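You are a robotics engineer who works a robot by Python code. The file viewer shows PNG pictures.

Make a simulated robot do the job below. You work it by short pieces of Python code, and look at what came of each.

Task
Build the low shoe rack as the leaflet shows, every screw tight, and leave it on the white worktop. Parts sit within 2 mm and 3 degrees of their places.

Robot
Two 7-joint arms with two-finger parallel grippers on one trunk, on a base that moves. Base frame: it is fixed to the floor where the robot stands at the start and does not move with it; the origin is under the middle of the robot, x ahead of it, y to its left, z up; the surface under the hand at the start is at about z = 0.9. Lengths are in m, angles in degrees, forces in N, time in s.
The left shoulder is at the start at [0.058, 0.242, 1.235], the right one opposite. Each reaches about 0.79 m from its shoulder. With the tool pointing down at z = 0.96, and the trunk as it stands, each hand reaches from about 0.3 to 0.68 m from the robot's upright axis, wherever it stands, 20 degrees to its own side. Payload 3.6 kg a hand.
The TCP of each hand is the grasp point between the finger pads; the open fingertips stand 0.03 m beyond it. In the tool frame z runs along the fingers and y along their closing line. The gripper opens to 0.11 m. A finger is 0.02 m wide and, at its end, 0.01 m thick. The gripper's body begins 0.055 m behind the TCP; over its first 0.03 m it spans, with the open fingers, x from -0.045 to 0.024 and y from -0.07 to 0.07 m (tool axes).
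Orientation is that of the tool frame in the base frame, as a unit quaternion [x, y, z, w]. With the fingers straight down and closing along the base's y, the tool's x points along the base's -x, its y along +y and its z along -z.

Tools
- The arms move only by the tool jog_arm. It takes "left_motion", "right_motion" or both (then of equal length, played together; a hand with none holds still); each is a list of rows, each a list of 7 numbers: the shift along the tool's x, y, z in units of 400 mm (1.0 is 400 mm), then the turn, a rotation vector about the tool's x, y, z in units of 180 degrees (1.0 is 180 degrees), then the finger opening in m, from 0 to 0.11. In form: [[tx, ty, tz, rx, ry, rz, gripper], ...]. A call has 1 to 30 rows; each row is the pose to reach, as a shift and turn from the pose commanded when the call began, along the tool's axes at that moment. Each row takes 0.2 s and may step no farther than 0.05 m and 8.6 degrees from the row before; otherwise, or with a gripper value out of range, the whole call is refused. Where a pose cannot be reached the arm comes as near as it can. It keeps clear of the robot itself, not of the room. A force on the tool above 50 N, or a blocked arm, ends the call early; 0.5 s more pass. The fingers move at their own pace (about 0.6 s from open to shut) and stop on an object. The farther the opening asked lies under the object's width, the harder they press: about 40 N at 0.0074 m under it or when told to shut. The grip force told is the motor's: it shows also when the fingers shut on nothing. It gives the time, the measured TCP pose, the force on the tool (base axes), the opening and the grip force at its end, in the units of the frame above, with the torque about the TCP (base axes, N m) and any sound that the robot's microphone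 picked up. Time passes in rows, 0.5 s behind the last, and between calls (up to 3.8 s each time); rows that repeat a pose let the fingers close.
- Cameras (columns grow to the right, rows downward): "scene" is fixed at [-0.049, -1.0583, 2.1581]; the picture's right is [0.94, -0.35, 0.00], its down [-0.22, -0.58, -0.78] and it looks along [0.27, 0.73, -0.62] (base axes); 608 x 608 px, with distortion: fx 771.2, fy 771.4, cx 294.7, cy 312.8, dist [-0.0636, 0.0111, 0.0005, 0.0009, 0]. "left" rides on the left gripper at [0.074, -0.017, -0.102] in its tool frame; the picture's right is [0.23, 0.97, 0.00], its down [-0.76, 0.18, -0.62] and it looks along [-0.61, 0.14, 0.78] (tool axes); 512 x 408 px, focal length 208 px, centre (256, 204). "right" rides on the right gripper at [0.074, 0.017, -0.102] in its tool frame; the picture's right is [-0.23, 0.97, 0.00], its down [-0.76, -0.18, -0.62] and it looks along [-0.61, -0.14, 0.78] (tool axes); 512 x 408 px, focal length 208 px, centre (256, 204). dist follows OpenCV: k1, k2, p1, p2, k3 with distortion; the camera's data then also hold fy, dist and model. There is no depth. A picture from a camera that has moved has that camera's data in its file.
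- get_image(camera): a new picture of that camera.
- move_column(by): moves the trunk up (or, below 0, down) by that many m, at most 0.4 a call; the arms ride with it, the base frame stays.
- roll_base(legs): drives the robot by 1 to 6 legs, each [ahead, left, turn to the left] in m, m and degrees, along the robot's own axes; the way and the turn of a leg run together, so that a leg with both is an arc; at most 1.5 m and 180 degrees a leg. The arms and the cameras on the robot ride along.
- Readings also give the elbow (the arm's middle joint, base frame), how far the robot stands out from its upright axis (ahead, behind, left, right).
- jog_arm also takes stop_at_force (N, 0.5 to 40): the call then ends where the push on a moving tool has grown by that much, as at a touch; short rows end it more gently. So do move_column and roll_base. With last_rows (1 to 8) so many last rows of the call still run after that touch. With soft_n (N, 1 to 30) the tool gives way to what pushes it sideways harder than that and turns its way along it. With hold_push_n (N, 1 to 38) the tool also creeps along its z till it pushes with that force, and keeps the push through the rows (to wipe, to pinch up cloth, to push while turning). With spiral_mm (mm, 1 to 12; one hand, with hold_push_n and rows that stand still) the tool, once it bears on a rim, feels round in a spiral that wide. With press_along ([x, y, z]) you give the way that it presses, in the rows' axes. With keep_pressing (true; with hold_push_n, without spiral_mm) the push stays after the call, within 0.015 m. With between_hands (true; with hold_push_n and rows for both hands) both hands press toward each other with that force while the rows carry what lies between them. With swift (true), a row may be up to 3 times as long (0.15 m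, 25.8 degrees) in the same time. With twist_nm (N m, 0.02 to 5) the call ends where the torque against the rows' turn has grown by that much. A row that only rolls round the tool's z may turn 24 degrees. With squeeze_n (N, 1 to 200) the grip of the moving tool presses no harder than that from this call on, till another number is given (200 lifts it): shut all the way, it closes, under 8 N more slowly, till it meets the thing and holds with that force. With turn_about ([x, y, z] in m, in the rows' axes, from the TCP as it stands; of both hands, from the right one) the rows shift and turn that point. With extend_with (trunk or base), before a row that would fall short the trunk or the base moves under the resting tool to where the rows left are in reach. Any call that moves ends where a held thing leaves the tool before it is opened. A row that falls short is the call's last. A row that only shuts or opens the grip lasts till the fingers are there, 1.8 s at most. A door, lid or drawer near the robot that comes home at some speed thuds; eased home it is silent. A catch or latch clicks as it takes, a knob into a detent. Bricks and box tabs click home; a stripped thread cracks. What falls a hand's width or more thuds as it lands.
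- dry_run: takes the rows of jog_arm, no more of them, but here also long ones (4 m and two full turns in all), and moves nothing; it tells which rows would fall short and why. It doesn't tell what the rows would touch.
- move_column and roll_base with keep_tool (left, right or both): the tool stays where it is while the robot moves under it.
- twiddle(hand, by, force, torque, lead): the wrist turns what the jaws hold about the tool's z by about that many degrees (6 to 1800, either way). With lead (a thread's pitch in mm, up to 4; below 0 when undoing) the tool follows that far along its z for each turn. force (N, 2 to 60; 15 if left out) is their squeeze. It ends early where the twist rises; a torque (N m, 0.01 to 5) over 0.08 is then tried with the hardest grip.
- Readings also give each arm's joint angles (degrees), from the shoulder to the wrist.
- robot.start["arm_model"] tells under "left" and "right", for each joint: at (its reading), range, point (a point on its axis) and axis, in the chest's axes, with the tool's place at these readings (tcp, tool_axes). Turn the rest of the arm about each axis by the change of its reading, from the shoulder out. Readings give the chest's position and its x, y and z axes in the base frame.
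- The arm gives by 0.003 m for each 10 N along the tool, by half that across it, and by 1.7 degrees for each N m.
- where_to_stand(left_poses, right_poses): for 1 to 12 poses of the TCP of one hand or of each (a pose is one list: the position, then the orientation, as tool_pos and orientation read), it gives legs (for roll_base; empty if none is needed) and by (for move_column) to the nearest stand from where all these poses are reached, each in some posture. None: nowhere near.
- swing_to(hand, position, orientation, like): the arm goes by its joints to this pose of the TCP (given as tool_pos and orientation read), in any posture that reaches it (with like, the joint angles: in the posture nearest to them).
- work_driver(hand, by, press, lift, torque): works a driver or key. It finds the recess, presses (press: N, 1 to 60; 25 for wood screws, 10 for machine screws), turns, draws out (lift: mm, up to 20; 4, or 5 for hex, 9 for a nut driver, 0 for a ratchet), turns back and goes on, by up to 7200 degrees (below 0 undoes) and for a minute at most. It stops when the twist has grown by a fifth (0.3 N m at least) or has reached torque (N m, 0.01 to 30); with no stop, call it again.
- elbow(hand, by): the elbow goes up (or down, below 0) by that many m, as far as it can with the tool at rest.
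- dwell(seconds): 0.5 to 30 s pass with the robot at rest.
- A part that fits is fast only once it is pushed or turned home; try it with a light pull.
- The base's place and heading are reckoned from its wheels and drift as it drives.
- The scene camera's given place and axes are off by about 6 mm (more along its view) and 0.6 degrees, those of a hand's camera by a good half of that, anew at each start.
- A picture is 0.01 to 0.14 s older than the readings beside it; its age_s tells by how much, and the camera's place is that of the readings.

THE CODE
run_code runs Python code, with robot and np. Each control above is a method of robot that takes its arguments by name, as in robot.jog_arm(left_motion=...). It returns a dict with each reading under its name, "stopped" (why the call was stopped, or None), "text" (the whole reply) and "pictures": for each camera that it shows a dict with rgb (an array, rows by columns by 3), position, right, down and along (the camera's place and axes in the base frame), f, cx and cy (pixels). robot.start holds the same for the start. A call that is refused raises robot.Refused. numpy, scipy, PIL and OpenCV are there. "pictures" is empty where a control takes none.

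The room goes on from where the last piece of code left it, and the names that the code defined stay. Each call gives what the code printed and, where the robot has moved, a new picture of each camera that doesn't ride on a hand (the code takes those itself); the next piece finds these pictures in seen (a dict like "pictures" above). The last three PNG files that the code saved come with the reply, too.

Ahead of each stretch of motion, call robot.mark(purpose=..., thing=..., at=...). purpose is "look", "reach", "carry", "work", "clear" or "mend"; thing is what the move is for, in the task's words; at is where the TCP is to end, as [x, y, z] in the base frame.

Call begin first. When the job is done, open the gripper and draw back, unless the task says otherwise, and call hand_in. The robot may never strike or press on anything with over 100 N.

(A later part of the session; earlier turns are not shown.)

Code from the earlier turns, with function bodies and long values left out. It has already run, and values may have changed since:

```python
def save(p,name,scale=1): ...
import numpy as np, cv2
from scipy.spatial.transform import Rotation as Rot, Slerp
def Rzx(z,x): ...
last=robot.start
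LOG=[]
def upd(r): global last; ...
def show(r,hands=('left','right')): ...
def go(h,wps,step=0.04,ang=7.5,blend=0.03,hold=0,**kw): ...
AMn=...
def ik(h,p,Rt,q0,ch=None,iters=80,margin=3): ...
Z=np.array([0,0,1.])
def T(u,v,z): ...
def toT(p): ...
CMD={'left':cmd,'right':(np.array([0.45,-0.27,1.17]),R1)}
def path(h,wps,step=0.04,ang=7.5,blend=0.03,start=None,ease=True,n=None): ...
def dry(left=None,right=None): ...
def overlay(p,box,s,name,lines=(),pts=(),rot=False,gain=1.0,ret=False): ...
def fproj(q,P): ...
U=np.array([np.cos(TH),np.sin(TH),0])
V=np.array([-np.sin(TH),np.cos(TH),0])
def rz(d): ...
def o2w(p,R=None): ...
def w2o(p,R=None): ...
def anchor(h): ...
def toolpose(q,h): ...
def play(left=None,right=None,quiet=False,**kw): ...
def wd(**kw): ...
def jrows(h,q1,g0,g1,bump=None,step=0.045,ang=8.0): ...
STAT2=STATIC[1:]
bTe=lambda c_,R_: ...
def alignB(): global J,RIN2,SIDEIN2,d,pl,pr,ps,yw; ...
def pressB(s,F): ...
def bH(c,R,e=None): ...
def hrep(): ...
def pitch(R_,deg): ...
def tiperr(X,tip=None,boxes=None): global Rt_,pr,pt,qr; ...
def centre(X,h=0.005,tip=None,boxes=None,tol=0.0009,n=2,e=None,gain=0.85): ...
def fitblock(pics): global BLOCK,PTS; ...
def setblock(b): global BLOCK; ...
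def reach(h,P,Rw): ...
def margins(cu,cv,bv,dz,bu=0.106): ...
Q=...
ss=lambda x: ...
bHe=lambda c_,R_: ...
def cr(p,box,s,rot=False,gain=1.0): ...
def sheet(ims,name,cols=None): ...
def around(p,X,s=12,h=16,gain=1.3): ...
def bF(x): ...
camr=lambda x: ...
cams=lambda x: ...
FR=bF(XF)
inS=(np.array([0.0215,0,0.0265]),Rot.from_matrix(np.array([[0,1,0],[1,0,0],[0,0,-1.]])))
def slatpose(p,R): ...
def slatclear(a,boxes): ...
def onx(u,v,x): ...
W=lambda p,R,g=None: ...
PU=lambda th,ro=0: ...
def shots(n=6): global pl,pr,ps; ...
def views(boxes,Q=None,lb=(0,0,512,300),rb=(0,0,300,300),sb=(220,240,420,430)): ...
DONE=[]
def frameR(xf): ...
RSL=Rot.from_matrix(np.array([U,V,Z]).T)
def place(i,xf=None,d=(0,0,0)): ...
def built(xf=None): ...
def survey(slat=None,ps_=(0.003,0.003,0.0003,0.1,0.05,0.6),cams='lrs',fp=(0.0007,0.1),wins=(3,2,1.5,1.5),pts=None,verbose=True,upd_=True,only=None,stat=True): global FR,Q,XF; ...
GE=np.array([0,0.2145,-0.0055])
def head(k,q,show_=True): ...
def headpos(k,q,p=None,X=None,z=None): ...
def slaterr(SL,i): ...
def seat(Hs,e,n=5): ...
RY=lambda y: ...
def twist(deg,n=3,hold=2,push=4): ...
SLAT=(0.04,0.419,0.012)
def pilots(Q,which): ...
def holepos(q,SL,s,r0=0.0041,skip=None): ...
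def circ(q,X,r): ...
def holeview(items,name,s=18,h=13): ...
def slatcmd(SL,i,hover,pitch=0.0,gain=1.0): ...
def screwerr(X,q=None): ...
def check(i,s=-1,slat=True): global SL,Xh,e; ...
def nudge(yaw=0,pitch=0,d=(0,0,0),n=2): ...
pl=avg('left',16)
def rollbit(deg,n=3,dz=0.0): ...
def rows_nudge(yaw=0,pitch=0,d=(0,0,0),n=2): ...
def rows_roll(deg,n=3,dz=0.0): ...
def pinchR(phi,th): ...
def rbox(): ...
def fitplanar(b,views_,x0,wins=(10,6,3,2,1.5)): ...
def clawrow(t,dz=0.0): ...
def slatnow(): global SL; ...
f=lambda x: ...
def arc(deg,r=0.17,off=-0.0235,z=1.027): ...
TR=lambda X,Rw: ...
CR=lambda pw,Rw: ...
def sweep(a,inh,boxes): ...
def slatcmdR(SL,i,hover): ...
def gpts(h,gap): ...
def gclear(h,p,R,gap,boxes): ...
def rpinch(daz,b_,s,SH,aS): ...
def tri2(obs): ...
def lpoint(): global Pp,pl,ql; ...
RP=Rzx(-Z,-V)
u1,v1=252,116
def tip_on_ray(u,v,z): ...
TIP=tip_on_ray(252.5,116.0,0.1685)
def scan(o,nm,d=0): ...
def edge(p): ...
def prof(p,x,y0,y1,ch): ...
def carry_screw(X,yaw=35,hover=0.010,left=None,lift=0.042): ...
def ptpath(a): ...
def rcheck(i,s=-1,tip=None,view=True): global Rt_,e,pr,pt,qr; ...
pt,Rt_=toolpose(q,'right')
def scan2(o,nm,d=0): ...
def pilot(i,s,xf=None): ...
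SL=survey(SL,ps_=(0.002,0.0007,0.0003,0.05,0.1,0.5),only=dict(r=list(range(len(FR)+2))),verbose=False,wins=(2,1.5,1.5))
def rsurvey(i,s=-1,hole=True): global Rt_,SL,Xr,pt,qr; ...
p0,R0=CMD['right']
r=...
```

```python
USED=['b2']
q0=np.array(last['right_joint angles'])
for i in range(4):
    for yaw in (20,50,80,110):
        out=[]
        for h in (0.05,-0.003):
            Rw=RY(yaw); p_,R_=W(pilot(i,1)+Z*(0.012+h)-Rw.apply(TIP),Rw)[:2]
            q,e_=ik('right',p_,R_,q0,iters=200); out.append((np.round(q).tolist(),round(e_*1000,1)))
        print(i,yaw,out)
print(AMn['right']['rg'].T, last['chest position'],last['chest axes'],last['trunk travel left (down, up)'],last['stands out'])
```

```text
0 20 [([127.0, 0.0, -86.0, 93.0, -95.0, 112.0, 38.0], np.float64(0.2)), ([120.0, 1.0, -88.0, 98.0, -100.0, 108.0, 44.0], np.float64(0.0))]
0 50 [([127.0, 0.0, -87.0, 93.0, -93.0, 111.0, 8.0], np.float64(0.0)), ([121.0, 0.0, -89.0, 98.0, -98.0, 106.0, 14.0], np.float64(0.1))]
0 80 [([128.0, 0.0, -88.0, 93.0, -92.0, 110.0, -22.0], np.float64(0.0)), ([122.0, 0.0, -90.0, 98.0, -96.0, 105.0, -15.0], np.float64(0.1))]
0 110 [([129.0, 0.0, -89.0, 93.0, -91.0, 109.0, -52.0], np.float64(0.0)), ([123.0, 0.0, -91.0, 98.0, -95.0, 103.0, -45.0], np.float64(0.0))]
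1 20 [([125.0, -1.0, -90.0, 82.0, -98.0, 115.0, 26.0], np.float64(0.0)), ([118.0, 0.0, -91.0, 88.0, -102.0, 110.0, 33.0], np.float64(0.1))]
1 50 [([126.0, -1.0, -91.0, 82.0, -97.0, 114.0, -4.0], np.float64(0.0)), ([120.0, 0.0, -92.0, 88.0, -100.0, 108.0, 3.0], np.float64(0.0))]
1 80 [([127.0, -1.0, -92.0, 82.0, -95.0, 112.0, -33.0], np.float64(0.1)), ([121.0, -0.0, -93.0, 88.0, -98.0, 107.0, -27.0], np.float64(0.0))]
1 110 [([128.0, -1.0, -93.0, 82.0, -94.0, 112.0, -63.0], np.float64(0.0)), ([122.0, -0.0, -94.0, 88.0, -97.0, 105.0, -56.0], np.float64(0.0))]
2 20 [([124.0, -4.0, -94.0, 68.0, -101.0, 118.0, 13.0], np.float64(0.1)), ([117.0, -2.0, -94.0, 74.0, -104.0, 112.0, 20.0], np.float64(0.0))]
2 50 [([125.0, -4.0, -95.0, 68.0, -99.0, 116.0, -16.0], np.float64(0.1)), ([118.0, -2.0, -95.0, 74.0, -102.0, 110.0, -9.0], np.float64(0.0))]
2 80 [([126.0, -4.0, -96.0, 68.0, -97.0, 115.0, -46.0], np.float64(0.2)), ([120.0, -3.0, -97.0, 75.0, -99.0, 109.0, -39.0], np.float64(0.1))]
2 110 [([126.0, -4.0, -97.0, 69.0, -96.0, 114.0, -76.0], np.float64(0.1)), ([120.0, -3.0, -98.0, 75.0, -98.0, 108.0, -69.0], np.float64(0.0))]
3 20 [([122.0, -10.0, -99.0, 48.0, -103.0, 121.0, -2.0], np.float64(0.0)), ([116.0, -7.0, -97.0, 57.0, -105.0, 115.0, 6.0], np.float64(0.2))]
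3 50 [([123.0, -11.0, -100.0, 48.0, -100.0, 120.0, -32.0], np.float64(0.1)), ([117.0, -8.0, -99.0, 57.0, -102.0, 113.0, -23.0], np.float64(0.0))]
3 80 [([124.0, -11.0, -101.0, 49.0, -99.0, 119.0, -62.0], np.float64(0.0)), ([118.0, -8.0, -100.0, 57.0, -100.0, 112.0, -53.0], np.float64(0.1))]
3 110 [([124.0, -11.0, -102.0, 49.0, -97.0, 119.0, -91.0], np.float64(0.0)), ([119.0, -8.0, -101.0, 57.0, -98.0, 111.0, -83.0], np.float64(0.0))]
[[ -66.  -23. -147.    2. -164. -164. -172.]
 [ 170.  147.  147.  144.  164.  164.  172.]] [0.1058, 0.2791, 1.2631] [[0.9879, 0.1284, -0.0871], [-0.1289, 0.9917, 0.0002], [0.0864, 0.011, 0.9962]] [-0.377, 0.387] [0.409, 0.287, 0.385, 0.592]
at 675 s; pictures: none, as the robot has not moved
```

```python
for j,L in enumerate(LOG):
    if 'left_tool_pos' in L and 425<L['time']<476:
        R=Rot.from_quat(L['left_orientation']); p=o2w(np.array(L['left_tool_pos']))
        print(j,L['time'],toT(p).round(4),'z',toT(R.apply([0,0,1])).round(2),'x',toT(R.apply([1,0,0])).round(2),np.round(L['left_joint angles']),L['left_finger_gap'],L['left_wrist_force'])
print([(b[0],toT(b[1]).round(4),np.degrees((b[2]*RSL.inv()).as_rotvec()).round(2)) for b in STAT2])
print(inS[0],np.degrees(inS[1].as_rotvec()), GE)
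```

```text
111 428.7 [0.505  0.1366 1.0978] z [ 0.   -0.01 -1.  ] x [ 0.   -1.    0.01] [  81.   -3.  -92.   79. -133.  104.  -40.] 0.0177 [0.9, -0.1, -7.5]
112 430.2 [0.5048 0.1802 1.0977] z [ 0.   -0.01 -1.  ] x [-0.   -1.    0.01] [  81.   -3.  -92.   79. -133.  105.  -41.] 0.0177 [0.5, -0.1, -6.4]
113 432.1 [0.505  0.1814 0.9936] z [ 0.   -0.01 -1.  ] x [-0.   -1.    0.01] [  96.   -4. -106.   84. -113.   88.  -28.] 0.0177 [-1.8, 0.2, -7.1]
114 433.8 [0.5038 0.1816 0.9754] z [-0.  0. -1.] x [ 0. -1. -0.] [  94.   -5. -107.   82. -114.   87.  -29.] 0.0177 [0.9, 0.0, -2.0]
115 437.3 [0.5345 0.5189 1.0581] z [-0. -0. -1.] x [-0.05 -1.    0.  ] [ 112.   52. -114.  112. -111.   91.  -63.] 0.0497 [-0.3, 0.5, -0.1]
116 439.4 [0.5342 0.6727 0.977 ] z [ 0.    0.01 -1.  ] x [-0.04 -1.   -0.01] [ 105.   68. -120.  101. -114.   82.  -84.] 0.0461 [-0.3, -0.2, 0.2]
117 440.8 [0.5361 0.6719 0.9555] z [ 0.    0.01 -1.  ] x [-0.04 -1.   -0.01] [ 102.   67. -120.  100. -114.   78.  -82.] 0.0461 [-0.3, 0.8, -0.3]
118 441.8 [0.5364 0.6718 0.9557] z [ 0.    0.01 -1.  ] x [-0.04 -1.   -0.01] [ 102.   67. -120.  100. -114.   78.  -82.] 0.039 [0.3, 0.0, 1.6]
119 444.1 [0.4712 0.5406 1.1154] z [ 0. -0. -1.] x [ 0. -1.  0.] [ 121.   63. -112.  126. -111.  102.  -61.] 0.039 [-0.8, 0.0, -0.5]
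120 447.0 [0.4404 0.1511 1.2575] z [-0.   -0.95 -0.31] x [ 0.   -0.31  0.95] [  98.   25.  -82.  122. -105.   30.    8.] 0.039 [-0.5, 0.1, -1.0]
121 449.8 [0.4673 0.2008 1.0729] z [-0. -0. -1.] x [ 0. -1.  0.] [ 117.   -2. -111.   97.  -92.   79.  -21.] 0.039 [0.1, -0.1, -0.5]
122 451.1 [0.4692 0.2001 1.065 ] z [-0.  0. -1.] x [ 0. -1. -0.] [ 116.   -3. -111.   97.  -92.   79.  -21.] 0.039 [-0.7, -0.7, -0.7]
123 457.5 [0.4713 0.4346 1.0293] z [ 0. -1.  0.] x [-0. -0. -1.] [  68.   66. -101.  106.  -11.   60.   34.] 0.058 [-0.2, -0.4, -0.3]
124 458.8 [0.469  0.3991 1.0305] z [ 0. -1.  0.] x [ 0. -0. -1.] [  67.   62. -100.  108.   -8.   52.   35.] 0.0523 [-0.2, -0.9, -0.4]
125 459.6 [0.4689 0.3993 1.031 ] z [ 0. -1.  0.] x [ 0.  0. -1.] [  67.   62. -100.  109.   -8.   52.   35.] 0.039 [0.6, 0.2, 0.5]
126 460.6 [0.4689 0.3982 1.0759] z [ 0.01 -1.   -0.  ] x [ 0.  0. -1.] [ 72.  66. -99. 115.  -8.  49.  42.] 0.039 [1.0, -0.1, -0.5]
127 465.7 [0.4201 0.377  1.0586] z [ 0. -1.  0.] x [-0.  0.  1.] [  32.   64.  -59.  122.  -33.   44. -119.] 0.039 [-0.2, -0.1, -1.6]
128 467.0 [0.4199 0.3772 1.0587] z [ 0. -1.  0.] x [0. 0. 1.] [  32.   64.  -59.  122.  -33.   44. -118.] 0.039 [0.0, -0.2, -1.3]
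129 468.5 [0.4202 0.3769 1.0587] z [-0. -1.  0.] x [-0.  0.  1.] [  32.   64.  -59.  122.  -33.   44. -118.] 0.039 [0.4, 0.5, -1.3]
130 470.7 [0.4202 0.377  1.0587] z [-0. -1.  0.] x [-0.  0.  1.] [  32.   64.  -59.  122.  -33.   44. -118.] 0.039 [-0.3, 0.6, -0.9]
131 472.6 [0.42   0.3769 1.0588] z [ 0. -1.  0.] x [-0.  0.  1.] [  32.   64.  -59.  122.  -33.   44. -119.] 0.039 [0.9, 0.6, -1.2]
132 473.8 [0.4181 0.3794 1.0421] z [-0. -1.  0.] x [-0.  0.  1.] [  30.   63.  -60.  120.  -34.   45. -121.] 0.039 [0.1, 0.0, -1.5]
133 474.5 [0.4201 0.3795 1.0412] z [ 0. -1.  0.] x [0. 0. 1.] [  30.   63.  -59.  120.  -34.   46. -122.] 0.039 [0.4, -0.5, 1.4]
134 475.0 [0.4202 0.3796 1.0413] z [-0.01 -1.   -0.  ] x [ 0. -0.  1.] [  31.   63.  -60.  120.  -34.   46. -121.] 0.039 [0.0, -0.3, 2.1]
135 475.5 [0.42   0.3796 1.0413] z [ 0. -1. -0.] x [ 0. -0.  1.] [  30.   63.  -59.  120.  -34.   45. -121.] 0.039 [-0.7, -0.4, 2.6]
[((np.float64(0.04056562942059617), np.float64(0.41860607242644204), np.float64(0.02428621204076003)), array([0.5339, 0.6509, 0.9213]), array([ 0.  ,  0.  , -2.79])), ((np.float64(0.04056562942059617), np.float64(0.41860607242644204), np.float64(0.02428621204076003)), array([0.5899, 0.6665, 0.9213]), array([ 0.  ,  0.  , -2.29])), ((0.06, 0.18, np.float64(0.036744892438904886)), array([ 0.4984, -0.1435,  0.9276]), array([ 0.  ,  0.  , -2.85])), ((np.float64(0.06843820827546644), np.float64(0.18912342823418268), 0.072), array([ 0.6597, -0.1755,  0.9452]), array([ 0.  ,  0.  , -5.65]))]
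[0.0215 0.     0.0265] [127.2792 127.2792   0.    ] [ 0.      0.2145 -0.0055]
at 675 s; pictures: none, as the robot has not moved
```

```python
def slatbox(b,top): return (SLAT,b[1]*[1,1,0]+Z*(top-0.006),b[2])
LOOSE=[slatbox(STAT2[1],0.9333),slatbox(STAT2[0],0.9213),slatbox(STAT2[1],0.9213)]
def grip_pose(b,off=0.02,depth=0.0095):
    ax=b[2].apply([0,1,0]); return b[1]+ax*off+Z*(0.006-depth+0.03),Rzx(-Z,-ax)
pg,Rg=grip_pose(LOOSE[0])
anchor('left'); pc,Rc=CMD['left']; pw=o2w(pc)
CMD['left']=(pc-Z*0.006,Rc)
aL=path('left',[(pc+Z*0.045,Rc,0.016),W(pw+Z*0.05+V*0.08+U*0.02,RP,0.03),W(pg+Z*0.10-V*0.05,Rg,0.05),W(pg+Z*0.03,Rg,0.05)],step=0.035,blend=0.02)
Xl=SL[1]+SL[2].apply([0,0.1805,0.006]); Hl=Xl+T(-0.001,-0.002,0.016)
p0,R0=CMD['right']; Rw=RY(60); pw0=o2w(p0); tg=Hl+Z*0.013-Rw.apply(TIP)
aR=path('right',[(p0+Z*0.03+V*0.01,None,0.0),W(tg+Z*0.014-V*0.03,Rw,0.0),W(tg,Rw,0.0)],step=0.03,blend=0.015)
print(len(aL),len(aR))
for k in range(max(len(aL),len(aR))):
    l=aL[min(k,len(aL)-1)]; r_=aR[min(k,len(aR)-1)]; print(toT(o2w(l[0])).round(3),toT(o2w(r_[0])+r_[1].apply(TIP)).round(3))
dry(left=aL,right=aR)
```

```text
16 14
[0.418 0.31  1.085] [ 0.42  -0.013  1.059]
[0.42  0.317 1.113] [0.42  0.006 1.074]
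[0.427 0.346 1.119] [0.42  0.036 1.076]
[0.436 0.379 1.121] [0.42  0.065 1.077]
[0.45  0.409 1.117] [0.42  0.095 1.078]
[0.468 0.438 1.109] [0.42  0.124 1.079]
[0.486 0.466 1.101] [0.42  0.153 1.08 ]
[0.503 0.495 1.093] [0.42  0.183 1.081]
[0.521 0.523 1.085] [0.42  0.212 1.082]
[0.539 0.552 1.077] [0.42  0.242 1.083]
[0.556 0.581 1.069] [0.42  0.271 1.084]
[0.574 0.609 1.061] [0.42  0.301 1.085]
[0.588 0.636 1.05 ] [0.42  0.329 1.077]
[0.591 0.657 1.024] [0.42  0.341 1.072]
[0.591 0.677 0.996] [0.42  0.341 1.072]
[0.591 0.686 0.984] [0.42  0.341 1.072]
every row is in reach
at 675 s; pictures: scene
```

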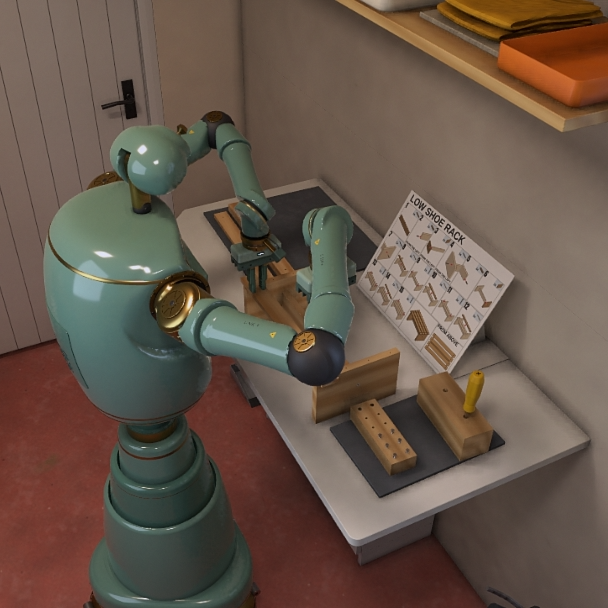

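```python
robot.mark(purpose='reach',thing='left screw of slat 1 (left hand: next slat)',at=[float(x) for x in aR[-1][0]])
play(left=aL,right=aR)
shots(8)
SL=survey((SLAT,SL[1]*[1,1,0]+Z*place(0)[1][2],Rot.from_rotvec([0,0,SL[2].as_rotvec()[2]])),ps_=(0.002,0.0007,0.0003,0.05,0.1,0.5),cams='rs',only=dict(r=list(range(len(FR)+1))),verbose=False,wins=(3,2,1.5,1.5)); slaterr(SL,0)
qr=Q[1]; pt,Rt_=toolpose(qr,'right'); Xl=SL[1]+SL[2].apply([0,0.1805,0.006])
holeview([(qr,Xl,[Xl+Z*0.0156,pt+Rt_.apply(TIP)]),(Q[2],Xl,[Xl+Z*0.0156,pt+Rt_.apply(TIP)])],'a.png',s=20,h=18)
save(pl,'b.png',2)
```

```text
t 679.5 stopped: None
  left [0.5094 0.7513 0.9823] [ 0.734 -0.679 -0.001  0.001] F [-0.2, 0.3, 1.2] M [-0.02, -0.01, 0.03] gap 0.0496 0.0 q [105.3, 58.8, -121.7, 85.1, -105.1, 80.3, -92.5]
  right [0.3825 0.3887 1.2422] [ 0.835  0.551 -0.001  0.   ] F [0.5, -0.3, -3.4] M [-0.01, -0.02, 0.01] gap 0.0418 39.7 q [124.8, 0.8, -87.0, 95.4, -95.3, 109.7, 0.6]
  | left joints allow a turn about the tool's z of: [80.0, -270.0]
  | right joints allow a turn about the tool's z of: [170.0, -170.0]
left cmd [0.5092 0.75   0.9838] meas-cmd [ 0.1992  1.3138 -1.5   ] [-0.0065  0.1619 -0.12  ]
right cmd [0.3818 0.3877 1.2401] meas-cmd [0.7206 0.9775 2.1241] [-0.0631  0.0956 -0.0239]
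 frame [-0.19  0.11] 0.034  slat [ 0.25 -0.44  0.04] [-0.01  0.   -0.07] sd [0.33 0.33 0.26]  pn [[0.0, -0.0, -0.0], [1.6, -1.0, 0.5], [-1.3, -0.8, 2.0]]
 left hole [ 0.47 -0.71  0.02]  right hole [ 0.35 -0.71  0.06]  rot [-0.01  0.   -0.02]
at 680 s; pictures: scene, a.png, b.png
```

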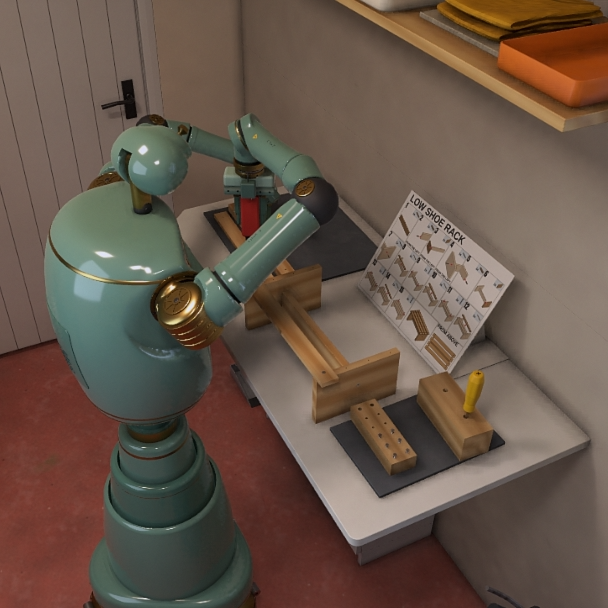

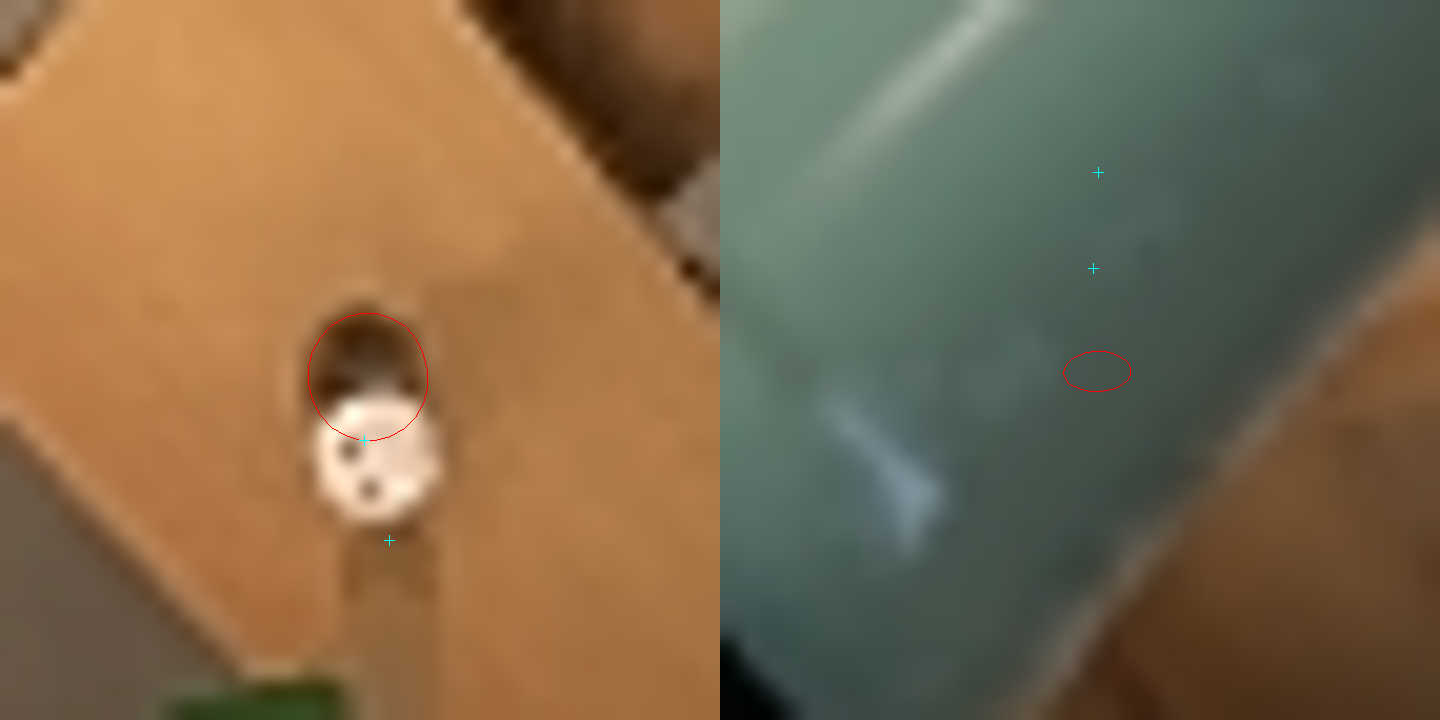

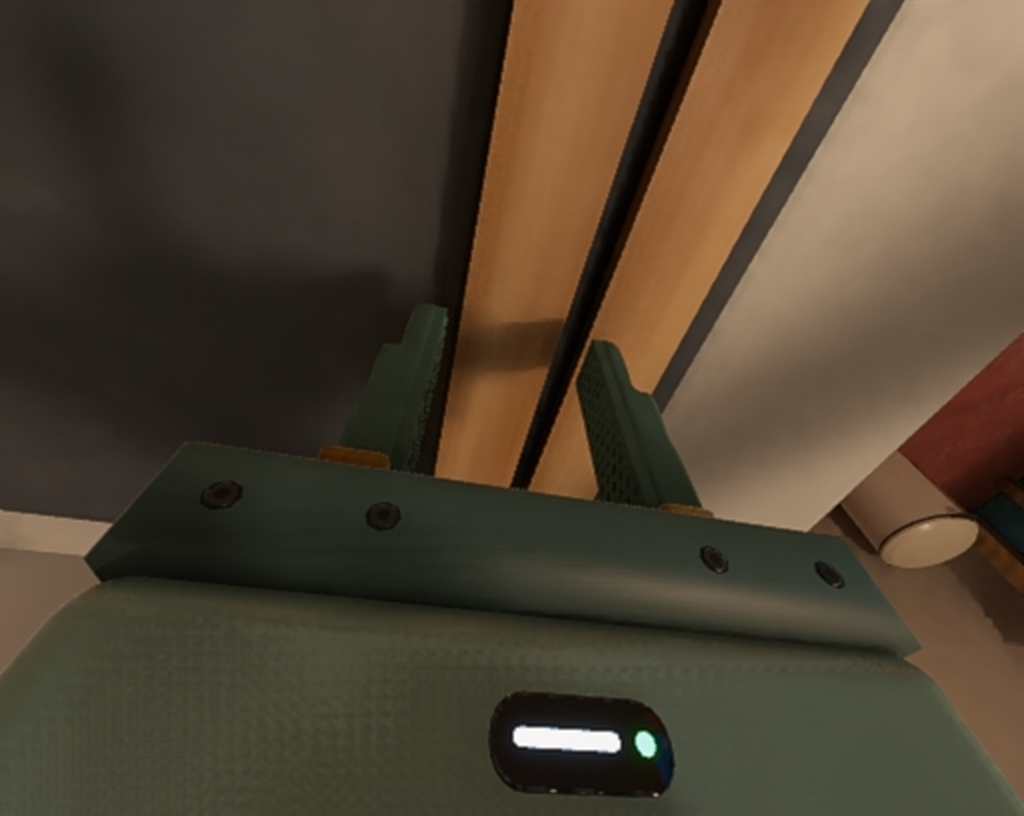

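```python
DONE.append((0.0,-0.0003,0.0)); FR=built(); print(len(FR),DONE)
Hs=headpos('x',qr,X=Xl+T(-0.0005,-0.001,0),z=Xl[2]+0.0158); print('head-pilot',toT(Hs-pilot(0,1))*1000)
e=pt+Rt_.apply(TIP)-Hs; print(toT(e)*1000)
p0,R0=CMD['right']
robot.mark(purpose='reach',thing='left screw of slat 1',at=[float(x) for x in p0-e])
go('right',[(p0-np.r_[e[:2],e[2]-0.004],None)],step=0.006,quiet=True)
e=tiperr(Hs,boxes=FR)
overlay(qr,(u1-20,v1-20,u1+20,v1+25),18,'a.png',pts=fproj(qr,np.array([Hs,pt+Rt_.apply(TIP)])),gain=1.1)
```

```text
4 [(0.0, -0.0003, 0.0)]
  head x px [251.78 111.88] r 3.87 n 24 off 
head-pilot [ 0.4231 -1.9551 27.8227]
[ 0.3138 -1.3139 15.7383]
  pose fix [ 1.0244 -0.7828  1.5937] [-0.0059 -0.0248  0.0488]
tip - target [-1.8  -0.93  3.85]
at 680 s; pictures: scene, a.png
```

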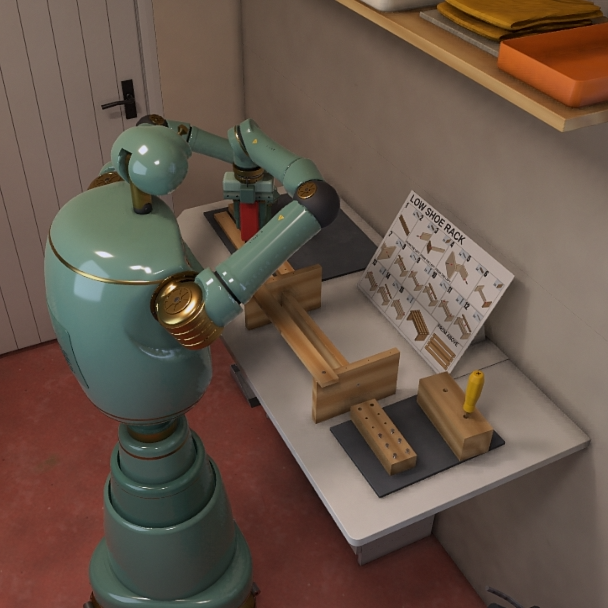

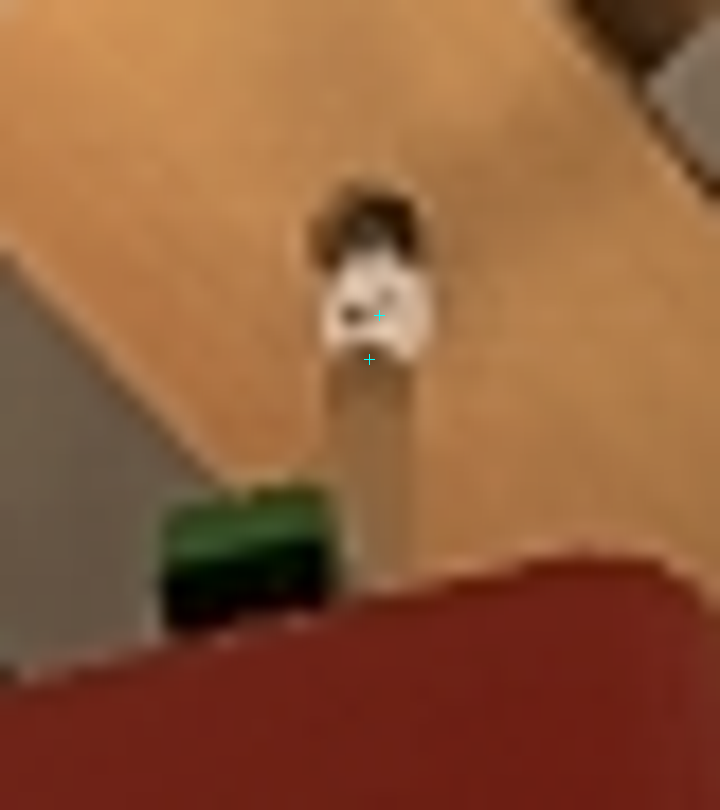

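```python
def seat_twist(e,deg=70,push=5,gain=0.8,n=10):
    p0,R0=CMD['right']; tip=p0+R0.apply(TIP)-gain*np.r_[e[:2],0]; rows=[]
    for t in [0,0,0]+list(np.linspace(0,1,n+1)[1:])+[1,1]:
        R1=R0*rz(-deg*t); rows.append((tip-R1.apply(TIP),R1,0.0))
    return play(right=rows,hold_push_n=push)
e=centre(Hs,h=0.003,e=e,n=1,gain=0.85,boxes=FR)
if np.hypot(*e[:2])<0.0013:
    robot.mark(purpose='work',thing='bit into the left screw of slat 1',at=[float(x) for x in CMD['right'][0]-Z*0.005])
    seat_twist(e,deg=-70)
    e=tiperr(Hs,boxes=FR); print('bit-pilot',toT(pt+Rt_.apply(TIP)-pilot(0,1)-Z*0.012)*1000)
overlay(qr,(u1-20,v1-20,u1+20,v1+25),18,'a.png',pts=fproj(qr,np.array([Hs,pt+Rt_.apply(TIP)])),gain=1.1)
```

```text
pose fix [ 0.7623 -1.0603  0.6538] [ 0.0063 -0.0135  0.0719]
tip - target [0.31 1.16 2.49]
  CMD re-estimated
t 684.3 stopped: None
  right [0.3829 0.3877 1.2243] [ 1.    -0.026 -0.001 -0.006] F [-0.2, 1.5, 0.5] M [0.24, -0.01, 0.04] gap 0.0418 39.9 q [121.1, 1.4, -86.2, 98.1, -98.9, 109.1, 72.9]
  | right joints allow a turn about the tool's z of: [100.0, -240.0]
right cmd [0.3826 0.3861 1.2248] meas-cmd [ 0.2797  1.6122 -0.4871] [0.6902 0.0957 0.1573]
  pose fix [ 1.719   0.5611 -1.0047] [-0.05    0.022  -0.0085]
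tip - target [-0.11  1.59 -2.48]
bit-pilot [ 0.316  -0.3636 13.3419]
at 684 s; pictures: scene, a.png
```

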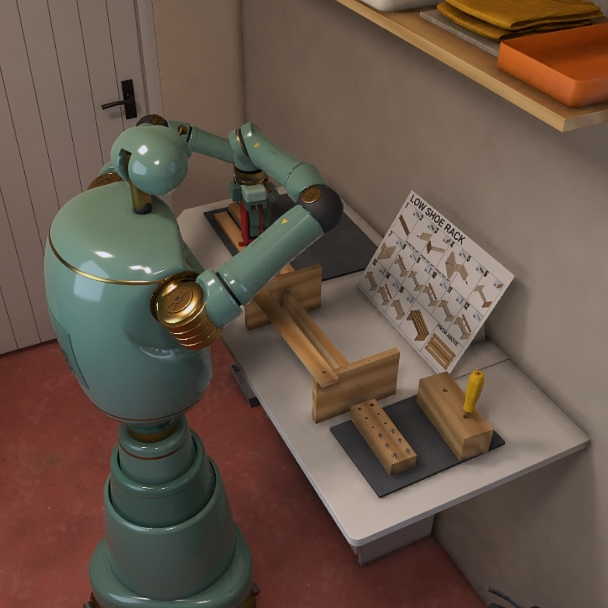

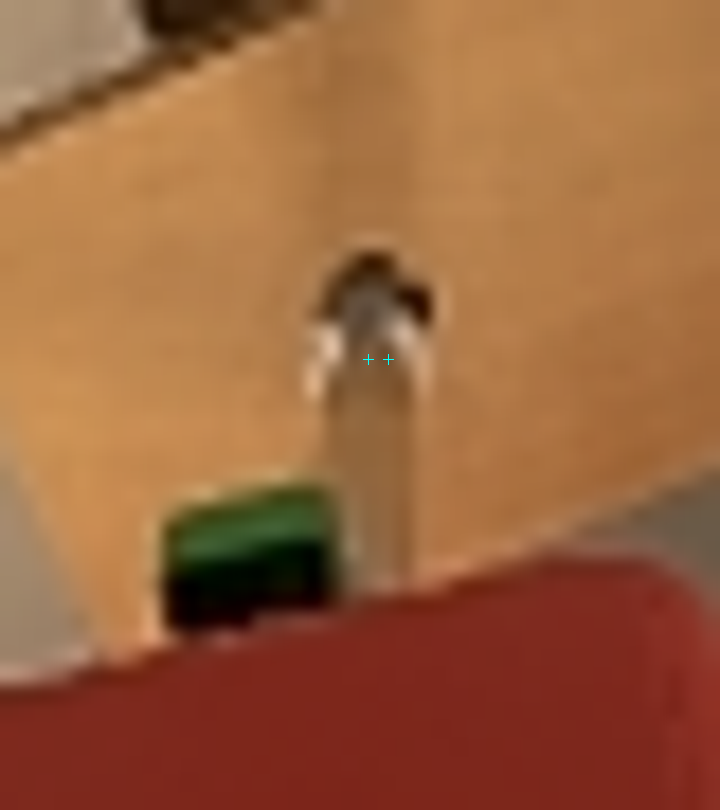

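```python
def drive(first=16,push=25,zhome=None,relax=True,maxc=6):
    p0,R0=CMD['right']; F=np.array(last['right_wrist_force']); M=np.array(last['right_moment'])
    d=np.r_[M[1]/-0.168,M[0]/0.168,0]*0.0008 if relax else np.zeros(3)
    zs=[last['right_tool_pos'][2]]; xy=(p0+d)[:2]
    for k in range(maxc):
        p0=CMD['right'][0]
        r=play(right=[(np.r_[xy,p0[2]],R0,0.0)]*(first if k==0 else 4),hold_push_n=push,quiet=True)
        CMD['right']=(np.r_[xy,CMD['right'][0][2]],R0)
        z=r['right_tool_pos'][2]; zs.append(z); ex=[l for l in r['text'].split('\n') if l.startswith(('heard','stopped'))]
        print('  t',r['time'],'sunk %.1f'%((zs[0]-z)*1000),'F',r['right_wrist_force'],'M',r['right_moment'],ex)
        if r['stopped'] or zs[-2]-z<0.0009 or (k==0 and zs[0]-z<0.003): break
    return zs[0]-z
def offscrew(h=0.018):
    p0,R0=CMD['right']; return [(p0+Z*z,R0,0.0) for z in (0.006,0.012,h)]
robot.mark(purpose='work',thing='drive left screw of slat 1',at=[float(x) for x in CMD['right'][0]-Z*0.015])
s=drive()
play(right=offscrew())
Xl=SL[1]+SL[2].apply([0,0.1805,0.006]); e=tiperr(Xl,boxes=FR)
holeview([(qr,Xl,[pt+Rt_.apply(TIP)])],'a.png',s=22,h=16)
```

```text
CMD re-estimated
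  t 687.9 sunk 8.7 F [0.7, -0.7, 17.6] M [-0.05, -0.12, 0.32] []
  CMD re-estimated
  t 689.2 sunk 11.5 F [0.6, 0.6, 19.4] M [0.06, -0.04, 0.35] []
  CMD re-estimated
  t 690.5 sunk 14.9 F [0.5, -0.1, 19.2] M [0.05, -0.15, 0.39] []
  CMD re-estimated
  t 691.8 sunk 15.7 F [1.2, 0.7, 20.4] M [0.05, -0.13, 0.51] []
t 693.0 stopped: None
  right [0.3858 0.391  1.2174] [ 1.    -0.026 -0.001 -0.001] F [0.1, -0.5, -3.9] M [-0.02, -0.02, 0.0] gap 0.0418 40.0 q [120.8, 0.6, -87.0, 97.6, -99.1, 108.8, 73.1]
  | right joints allow a turn about the tool's z of: [100.0, -240.0]
right cmd [0.3827 0.3872 1.2206] meas-cmd [ 3.1321  3.7694 -3.1655] [0.1176 0.1114 0.1574]
  pose fix [ 0.3672  0.3492 -0.0567] [-0.0164  0.      0.0943]
tip - target [0.82 1.56 5.83]
at 693 s; pictures: scene, a.png
```

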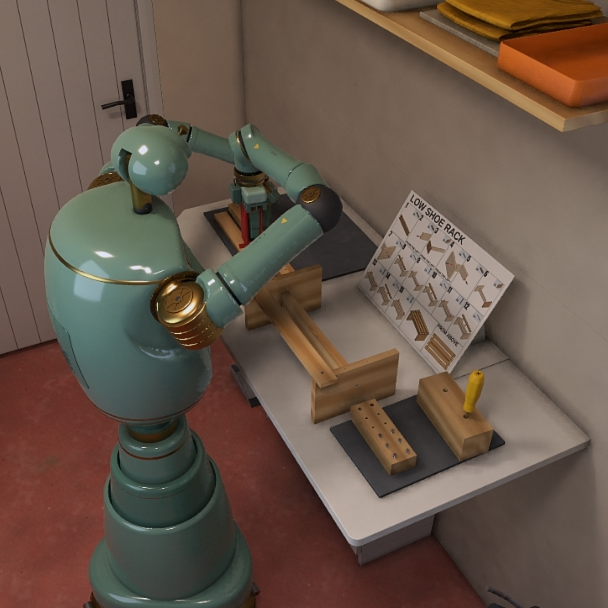

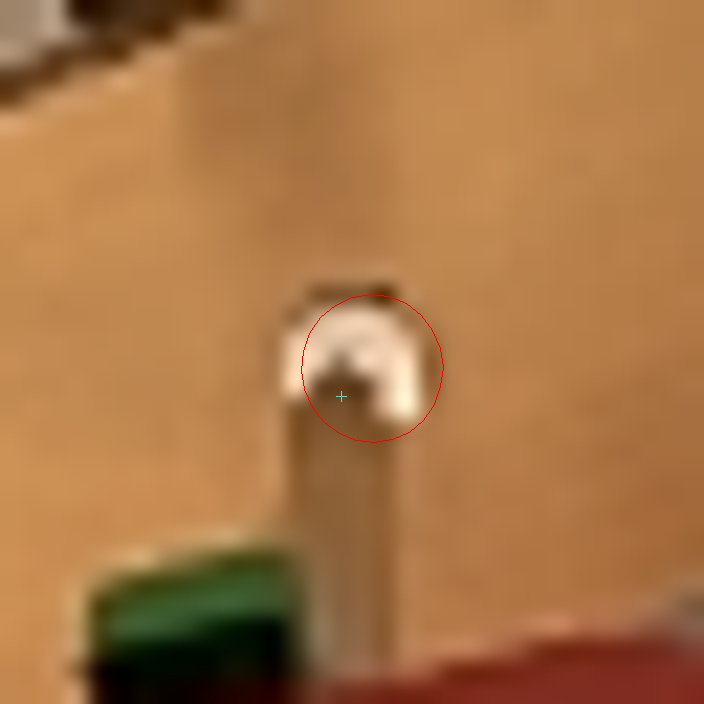

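```python
anchor('right')
for L in LOG[-7:]: print(L['time'],L['right_tool_pos'],L['right_orientation'],L['right_wrist_force'],L['right_moment'])
shots(10)
survey(None,cams='rs',fp=(0.004,0.8),only=dict(r=list(range(len(FR)))),verbose=True,wins=(4,3,2,1.5))
qr=Q[1]; pt,Rt_=toolpose(qr,'right'); Xl=FR[3][1]+FR[3][2].apply([0,0.1805,0.006])
pilots(Q,[('r',1,1),('r',2,1)])
Hh=headpos('x',qr,X=Xl,z=Xl[2]); print(toT(Hh-pilot(0,1))*1000)
holeview([(qr,Xl,[pt+Rt_.apply(TIP)]),(Q[2],FR[3][1]+FR[3][2].apply([0,-0.1805,0.006]),[])],'a.png',s=22,h=16)
views(FR,Q,lb=None,rb=(60,0,460,220),sb=(230,250,420,440))
```

```text
681.1 [0.3834, 0.3905, 1.2284] [0.835, 0.551, -0.001, 0.0] [-0.3, 0.6, -2.3] [0.02, 0.0, 0.0]
684.3 [0.3829, 0.3877, 1.2243] [1.0, -0.026, -0.001, -0.006] [-0.2, 1.5, 0.5] [0.24, -0.01, 0.04]
687.9 [0.3827, 0.3894, 1.2156] [1.0, -0.022, 0.002, -0.004] [0.7, -0.7, 17.6] [-0.05, -0.12, 0.32]
689.2 [0.3823, 0.3884, 1.2128] [1.0, -0.021, 0.001, -0.004] [0.6, 0.6, 19.4] [0.06, -0.04, 0.35]
690.5 [0.3825, 0.3878, 1.2094] [1.0, -0.02, 0.002, -0.005] [0.5, -0.1, 19.2] [0.05, -0.15, 0.39]
691.8 [0.3817, 0.3888, 1.2086] [1.0, -0.019, 0.002, -0.004] [1.2, 0.7, 20.4] [0.05, -0.13, 0.51]
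693.0 [0.3858, 0.391, 1.2174] [1.0, -0.026, -0.001, -0.001] [0.1, -0.5, -3.9] [-0.02, -0.02, 0.0]
  view 0 box 0 e3:14:-0.49 e6:12:+0.31 e11:4:-0.19
  view 0 box 1 e8:26:-0.28 e10:12:+0.01 e11:24:+0.21
  view 0 box 3 e3:9:-0.06 e5:69:-0.02 e6:42:+0.08 e11:3:-0.14
  view 1 box 0 e3:10:-0.01 e6:69:+0.15 e7:36:-0.41 e11:4:-0.55
  view 1 box 1 e0:32:+0.23 e3:14:+0.04 e5:4:-0.06 e6:4:+0.36 e8:27:+0.53 e10:33:-0.09 e11:27:+0.12
  view 1 box 2 e0:32:+0.15 e1:31:-0.16 e3:29:-0.29 e5:4:-0.52 e6:4:+0.26 e7:4:-0.82 e8:35:-0.03 e10:41:-0.00 e11:40:+0.04
  view 1 box 3 e0:10:-0.00 e1:10:-0.03 e4:82:-0.03 e7:79:-0.10 e10:3:+0.22
  view 1 box 4 e0:13:+0.57 e1:15:+0.12 e3:15:-0.08 e4:44:-0.22 e5:41:+0.11 e7:45:-0.08 e8:9:-0.16 e9:9:-0.01 e10:9:+0.03
  view 1 box 5 e0:13:-0.59 e1:17:+0.20 e3:17:+0.10 e4:47:+0.21 e5:20:+0.88 e7:39:+0.38 e8:18:+0.29 e9:17:+0.90 e10:17:-0.03
 frame [-1.17 -0.83] -0.448  slat [ 0. -0.  0.] [-0. -0.  0.] sd [3.  3.  0.3]  pn [[-0.0, 0.0, -0.0], [0.1, -0.3, 1.5], [-1.2, -0.6, 1.9]]
  pilot r 1 1 [234.75  65.84] off [-0.23 -0.25  0.  ]
  pilot r 2 1 [210.3    4.92] off [-0.04 -0.17  0.  ]
  head x px [253.   115.06] r 3.90 n 20 off 
[-0.1794  0.1309 12.    ]
at 693 s; pictures: a.png, b.png, c.png
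```

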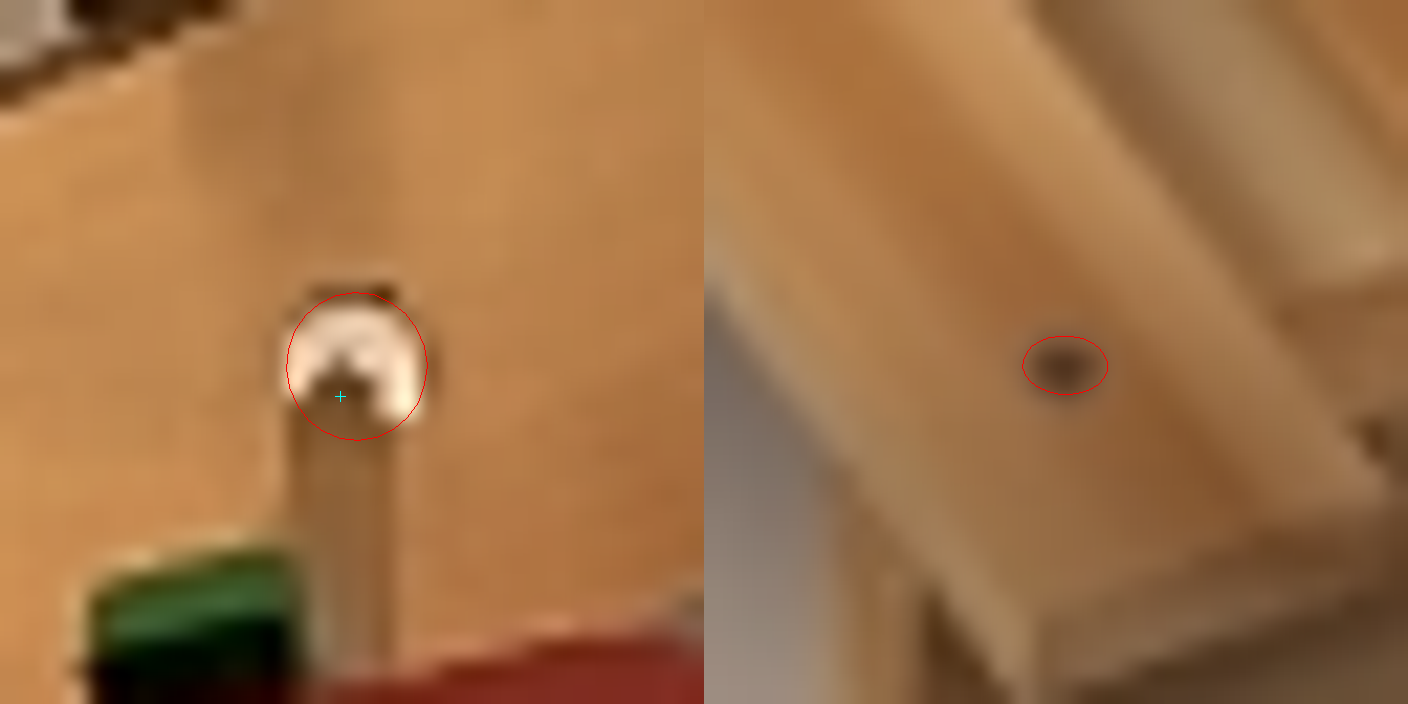

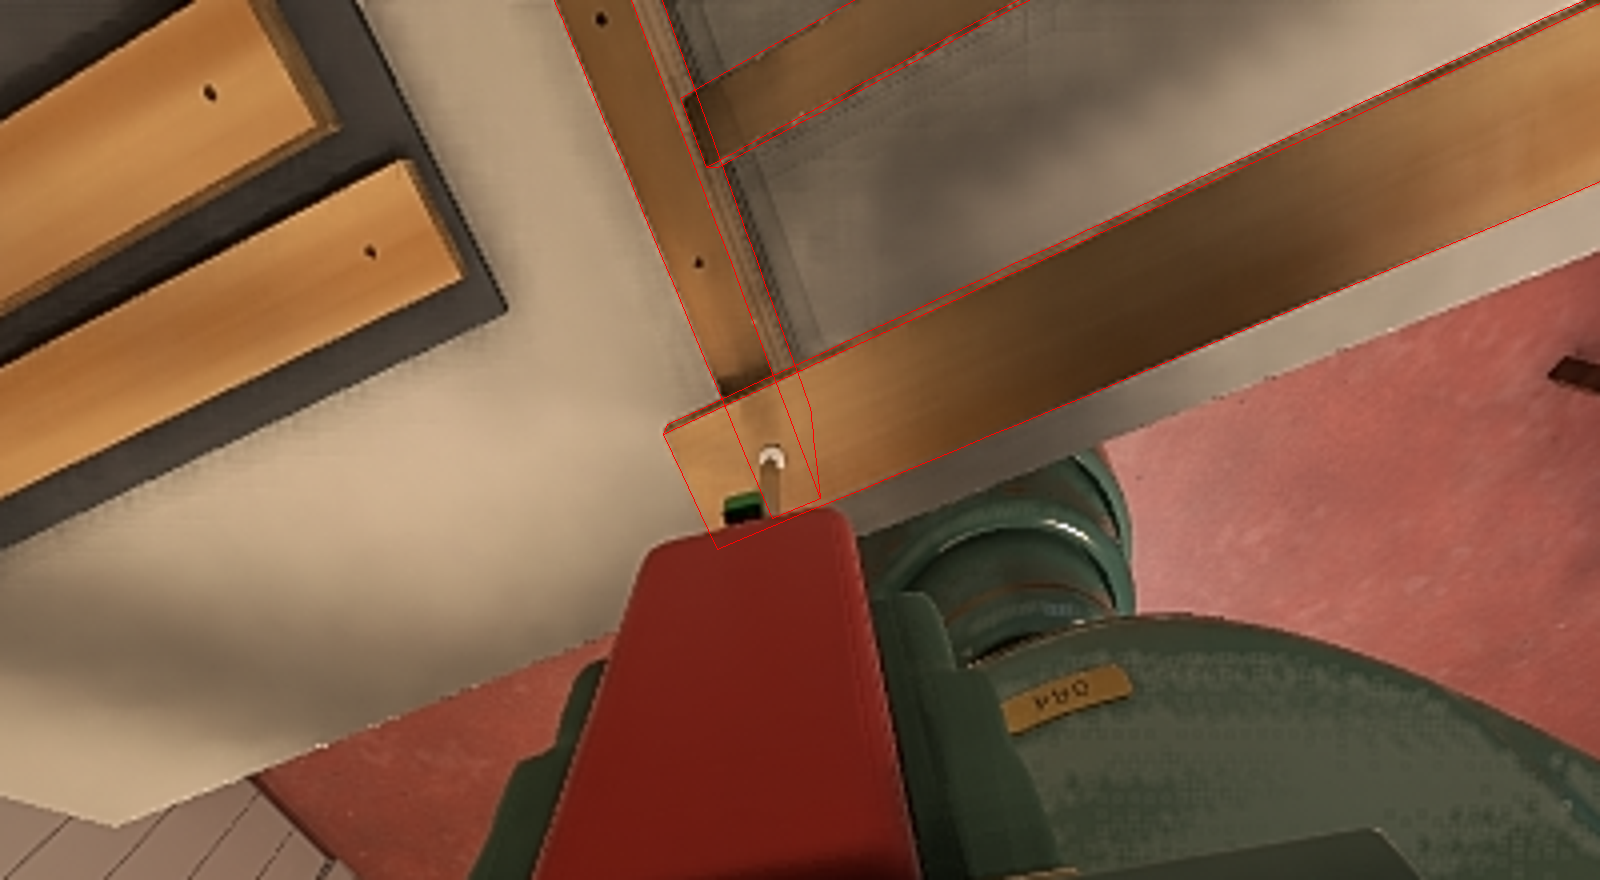

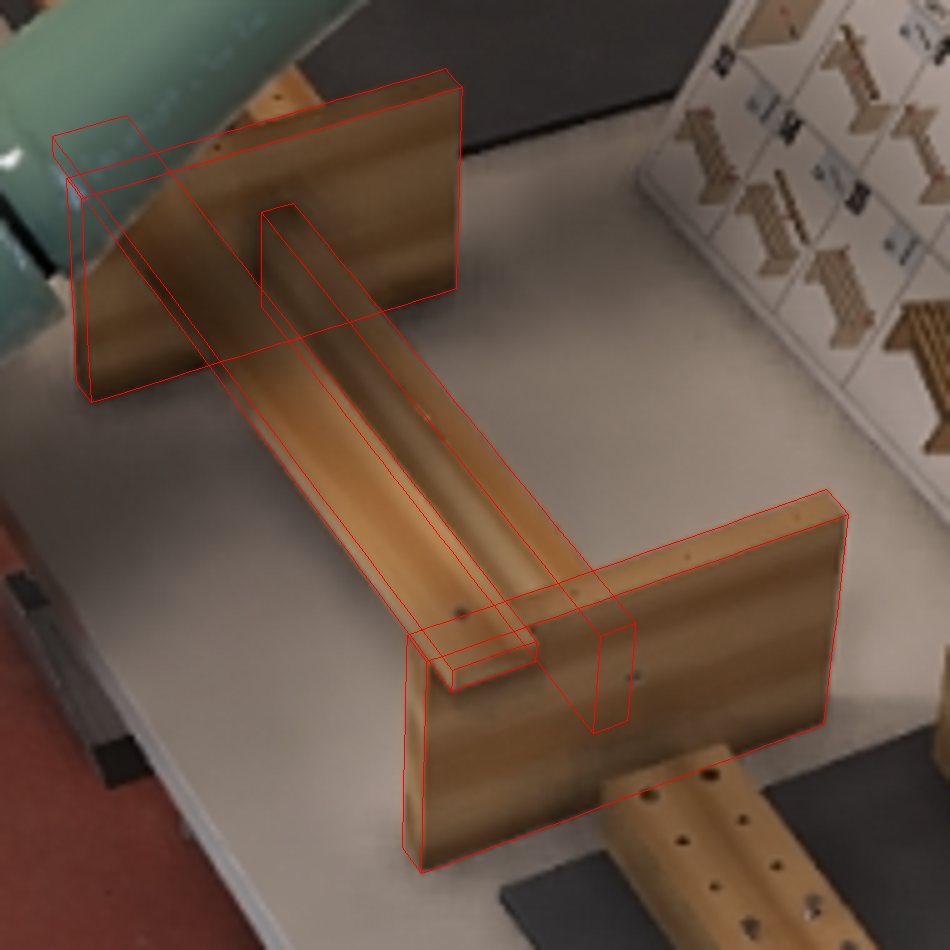

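```python
e=pt+Rt_.apply(TIP)-Hh; print(toT(e)*1000)
p0,R0=CMD['right']; R0=RY(-10); R0=w2o(np.zeros(3),R0)[1]; R0=CMD['right'][1]
robot.mark(purpose='work',thing='tighten left screw of slat 1',at=[float(x) for x in p0-Z*0.008])
pz=p0-0.7*np.r_[e[:2],0]
play(right=[(pz-Z*z,R0,0.0) for z in (0.003,0.005)],quiet=True)
for k,(n,f) in enumerate(((5,7),(5,30),(3,30))):
    p0,R0=CMD['right']
    r=play(right=[(p0,R0,0.0)]*n,hold_push_n=f,quiet=True)
    print(r['time'],r['right_tool_pos'],r['right_wrist_force'],r['right_moment'],[l for l in r['text'].split('\n') if l.startswith(('heard','stopped'))])
r=play(right=offscrew(0.02)); anchor('right')
e=tiperr(Hh,boxes=FR)
holeview([(qr,Hh,[pt+Rt_.apply(TIP)])],'a.png',s=22,h=16)
```

```text
[1.0737 0.1474 7.4469]
  CMD re-estimated
695.0 [0.381, 0.3888, 1.2086] [1.5, -1.8, 8.9] [-0.19, -0.15, 0.59] []
  CMD re-estimated
696.4 [0.3804, 0.3888, 1.2098] [0.4, -2.3, 24.8] [-0.26, -0.11, 0.65] []
  CMD re-estimated
697.5 [0.3806, 0.3889, 1.2096] [1.1, -1.8, 26.5] [-0.28, -0.09, 0.1] []
t 698.5 stopped: None
  right [0.382  0.3891 1.2178] [ 1.    -0.026  0.     0.   ] F [-0.1, -1.2, -2.9] M [-0.01, 0.0, 0.0] gap 0.0418 39.9 q [120.9, 0.8, -86.9, 98.0, -98.8, 108.7, 73.4]
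  | right joints allow a turn about the tool's z of: [100.0, -240.0]
right cmd [0.3811 0.3883 1.221 ] meas-cmd [ 0.9473  0.8112 -3.2366] [-0.1308 -0.0024  0.0642]
  pose fix [1.1791 2.8167 0.5922] [ 0.016  -0.0095 -0.0056]
tip - target [-0.93  2.59  6.6 ]
at 698 s; pictures: scene, a.png
```

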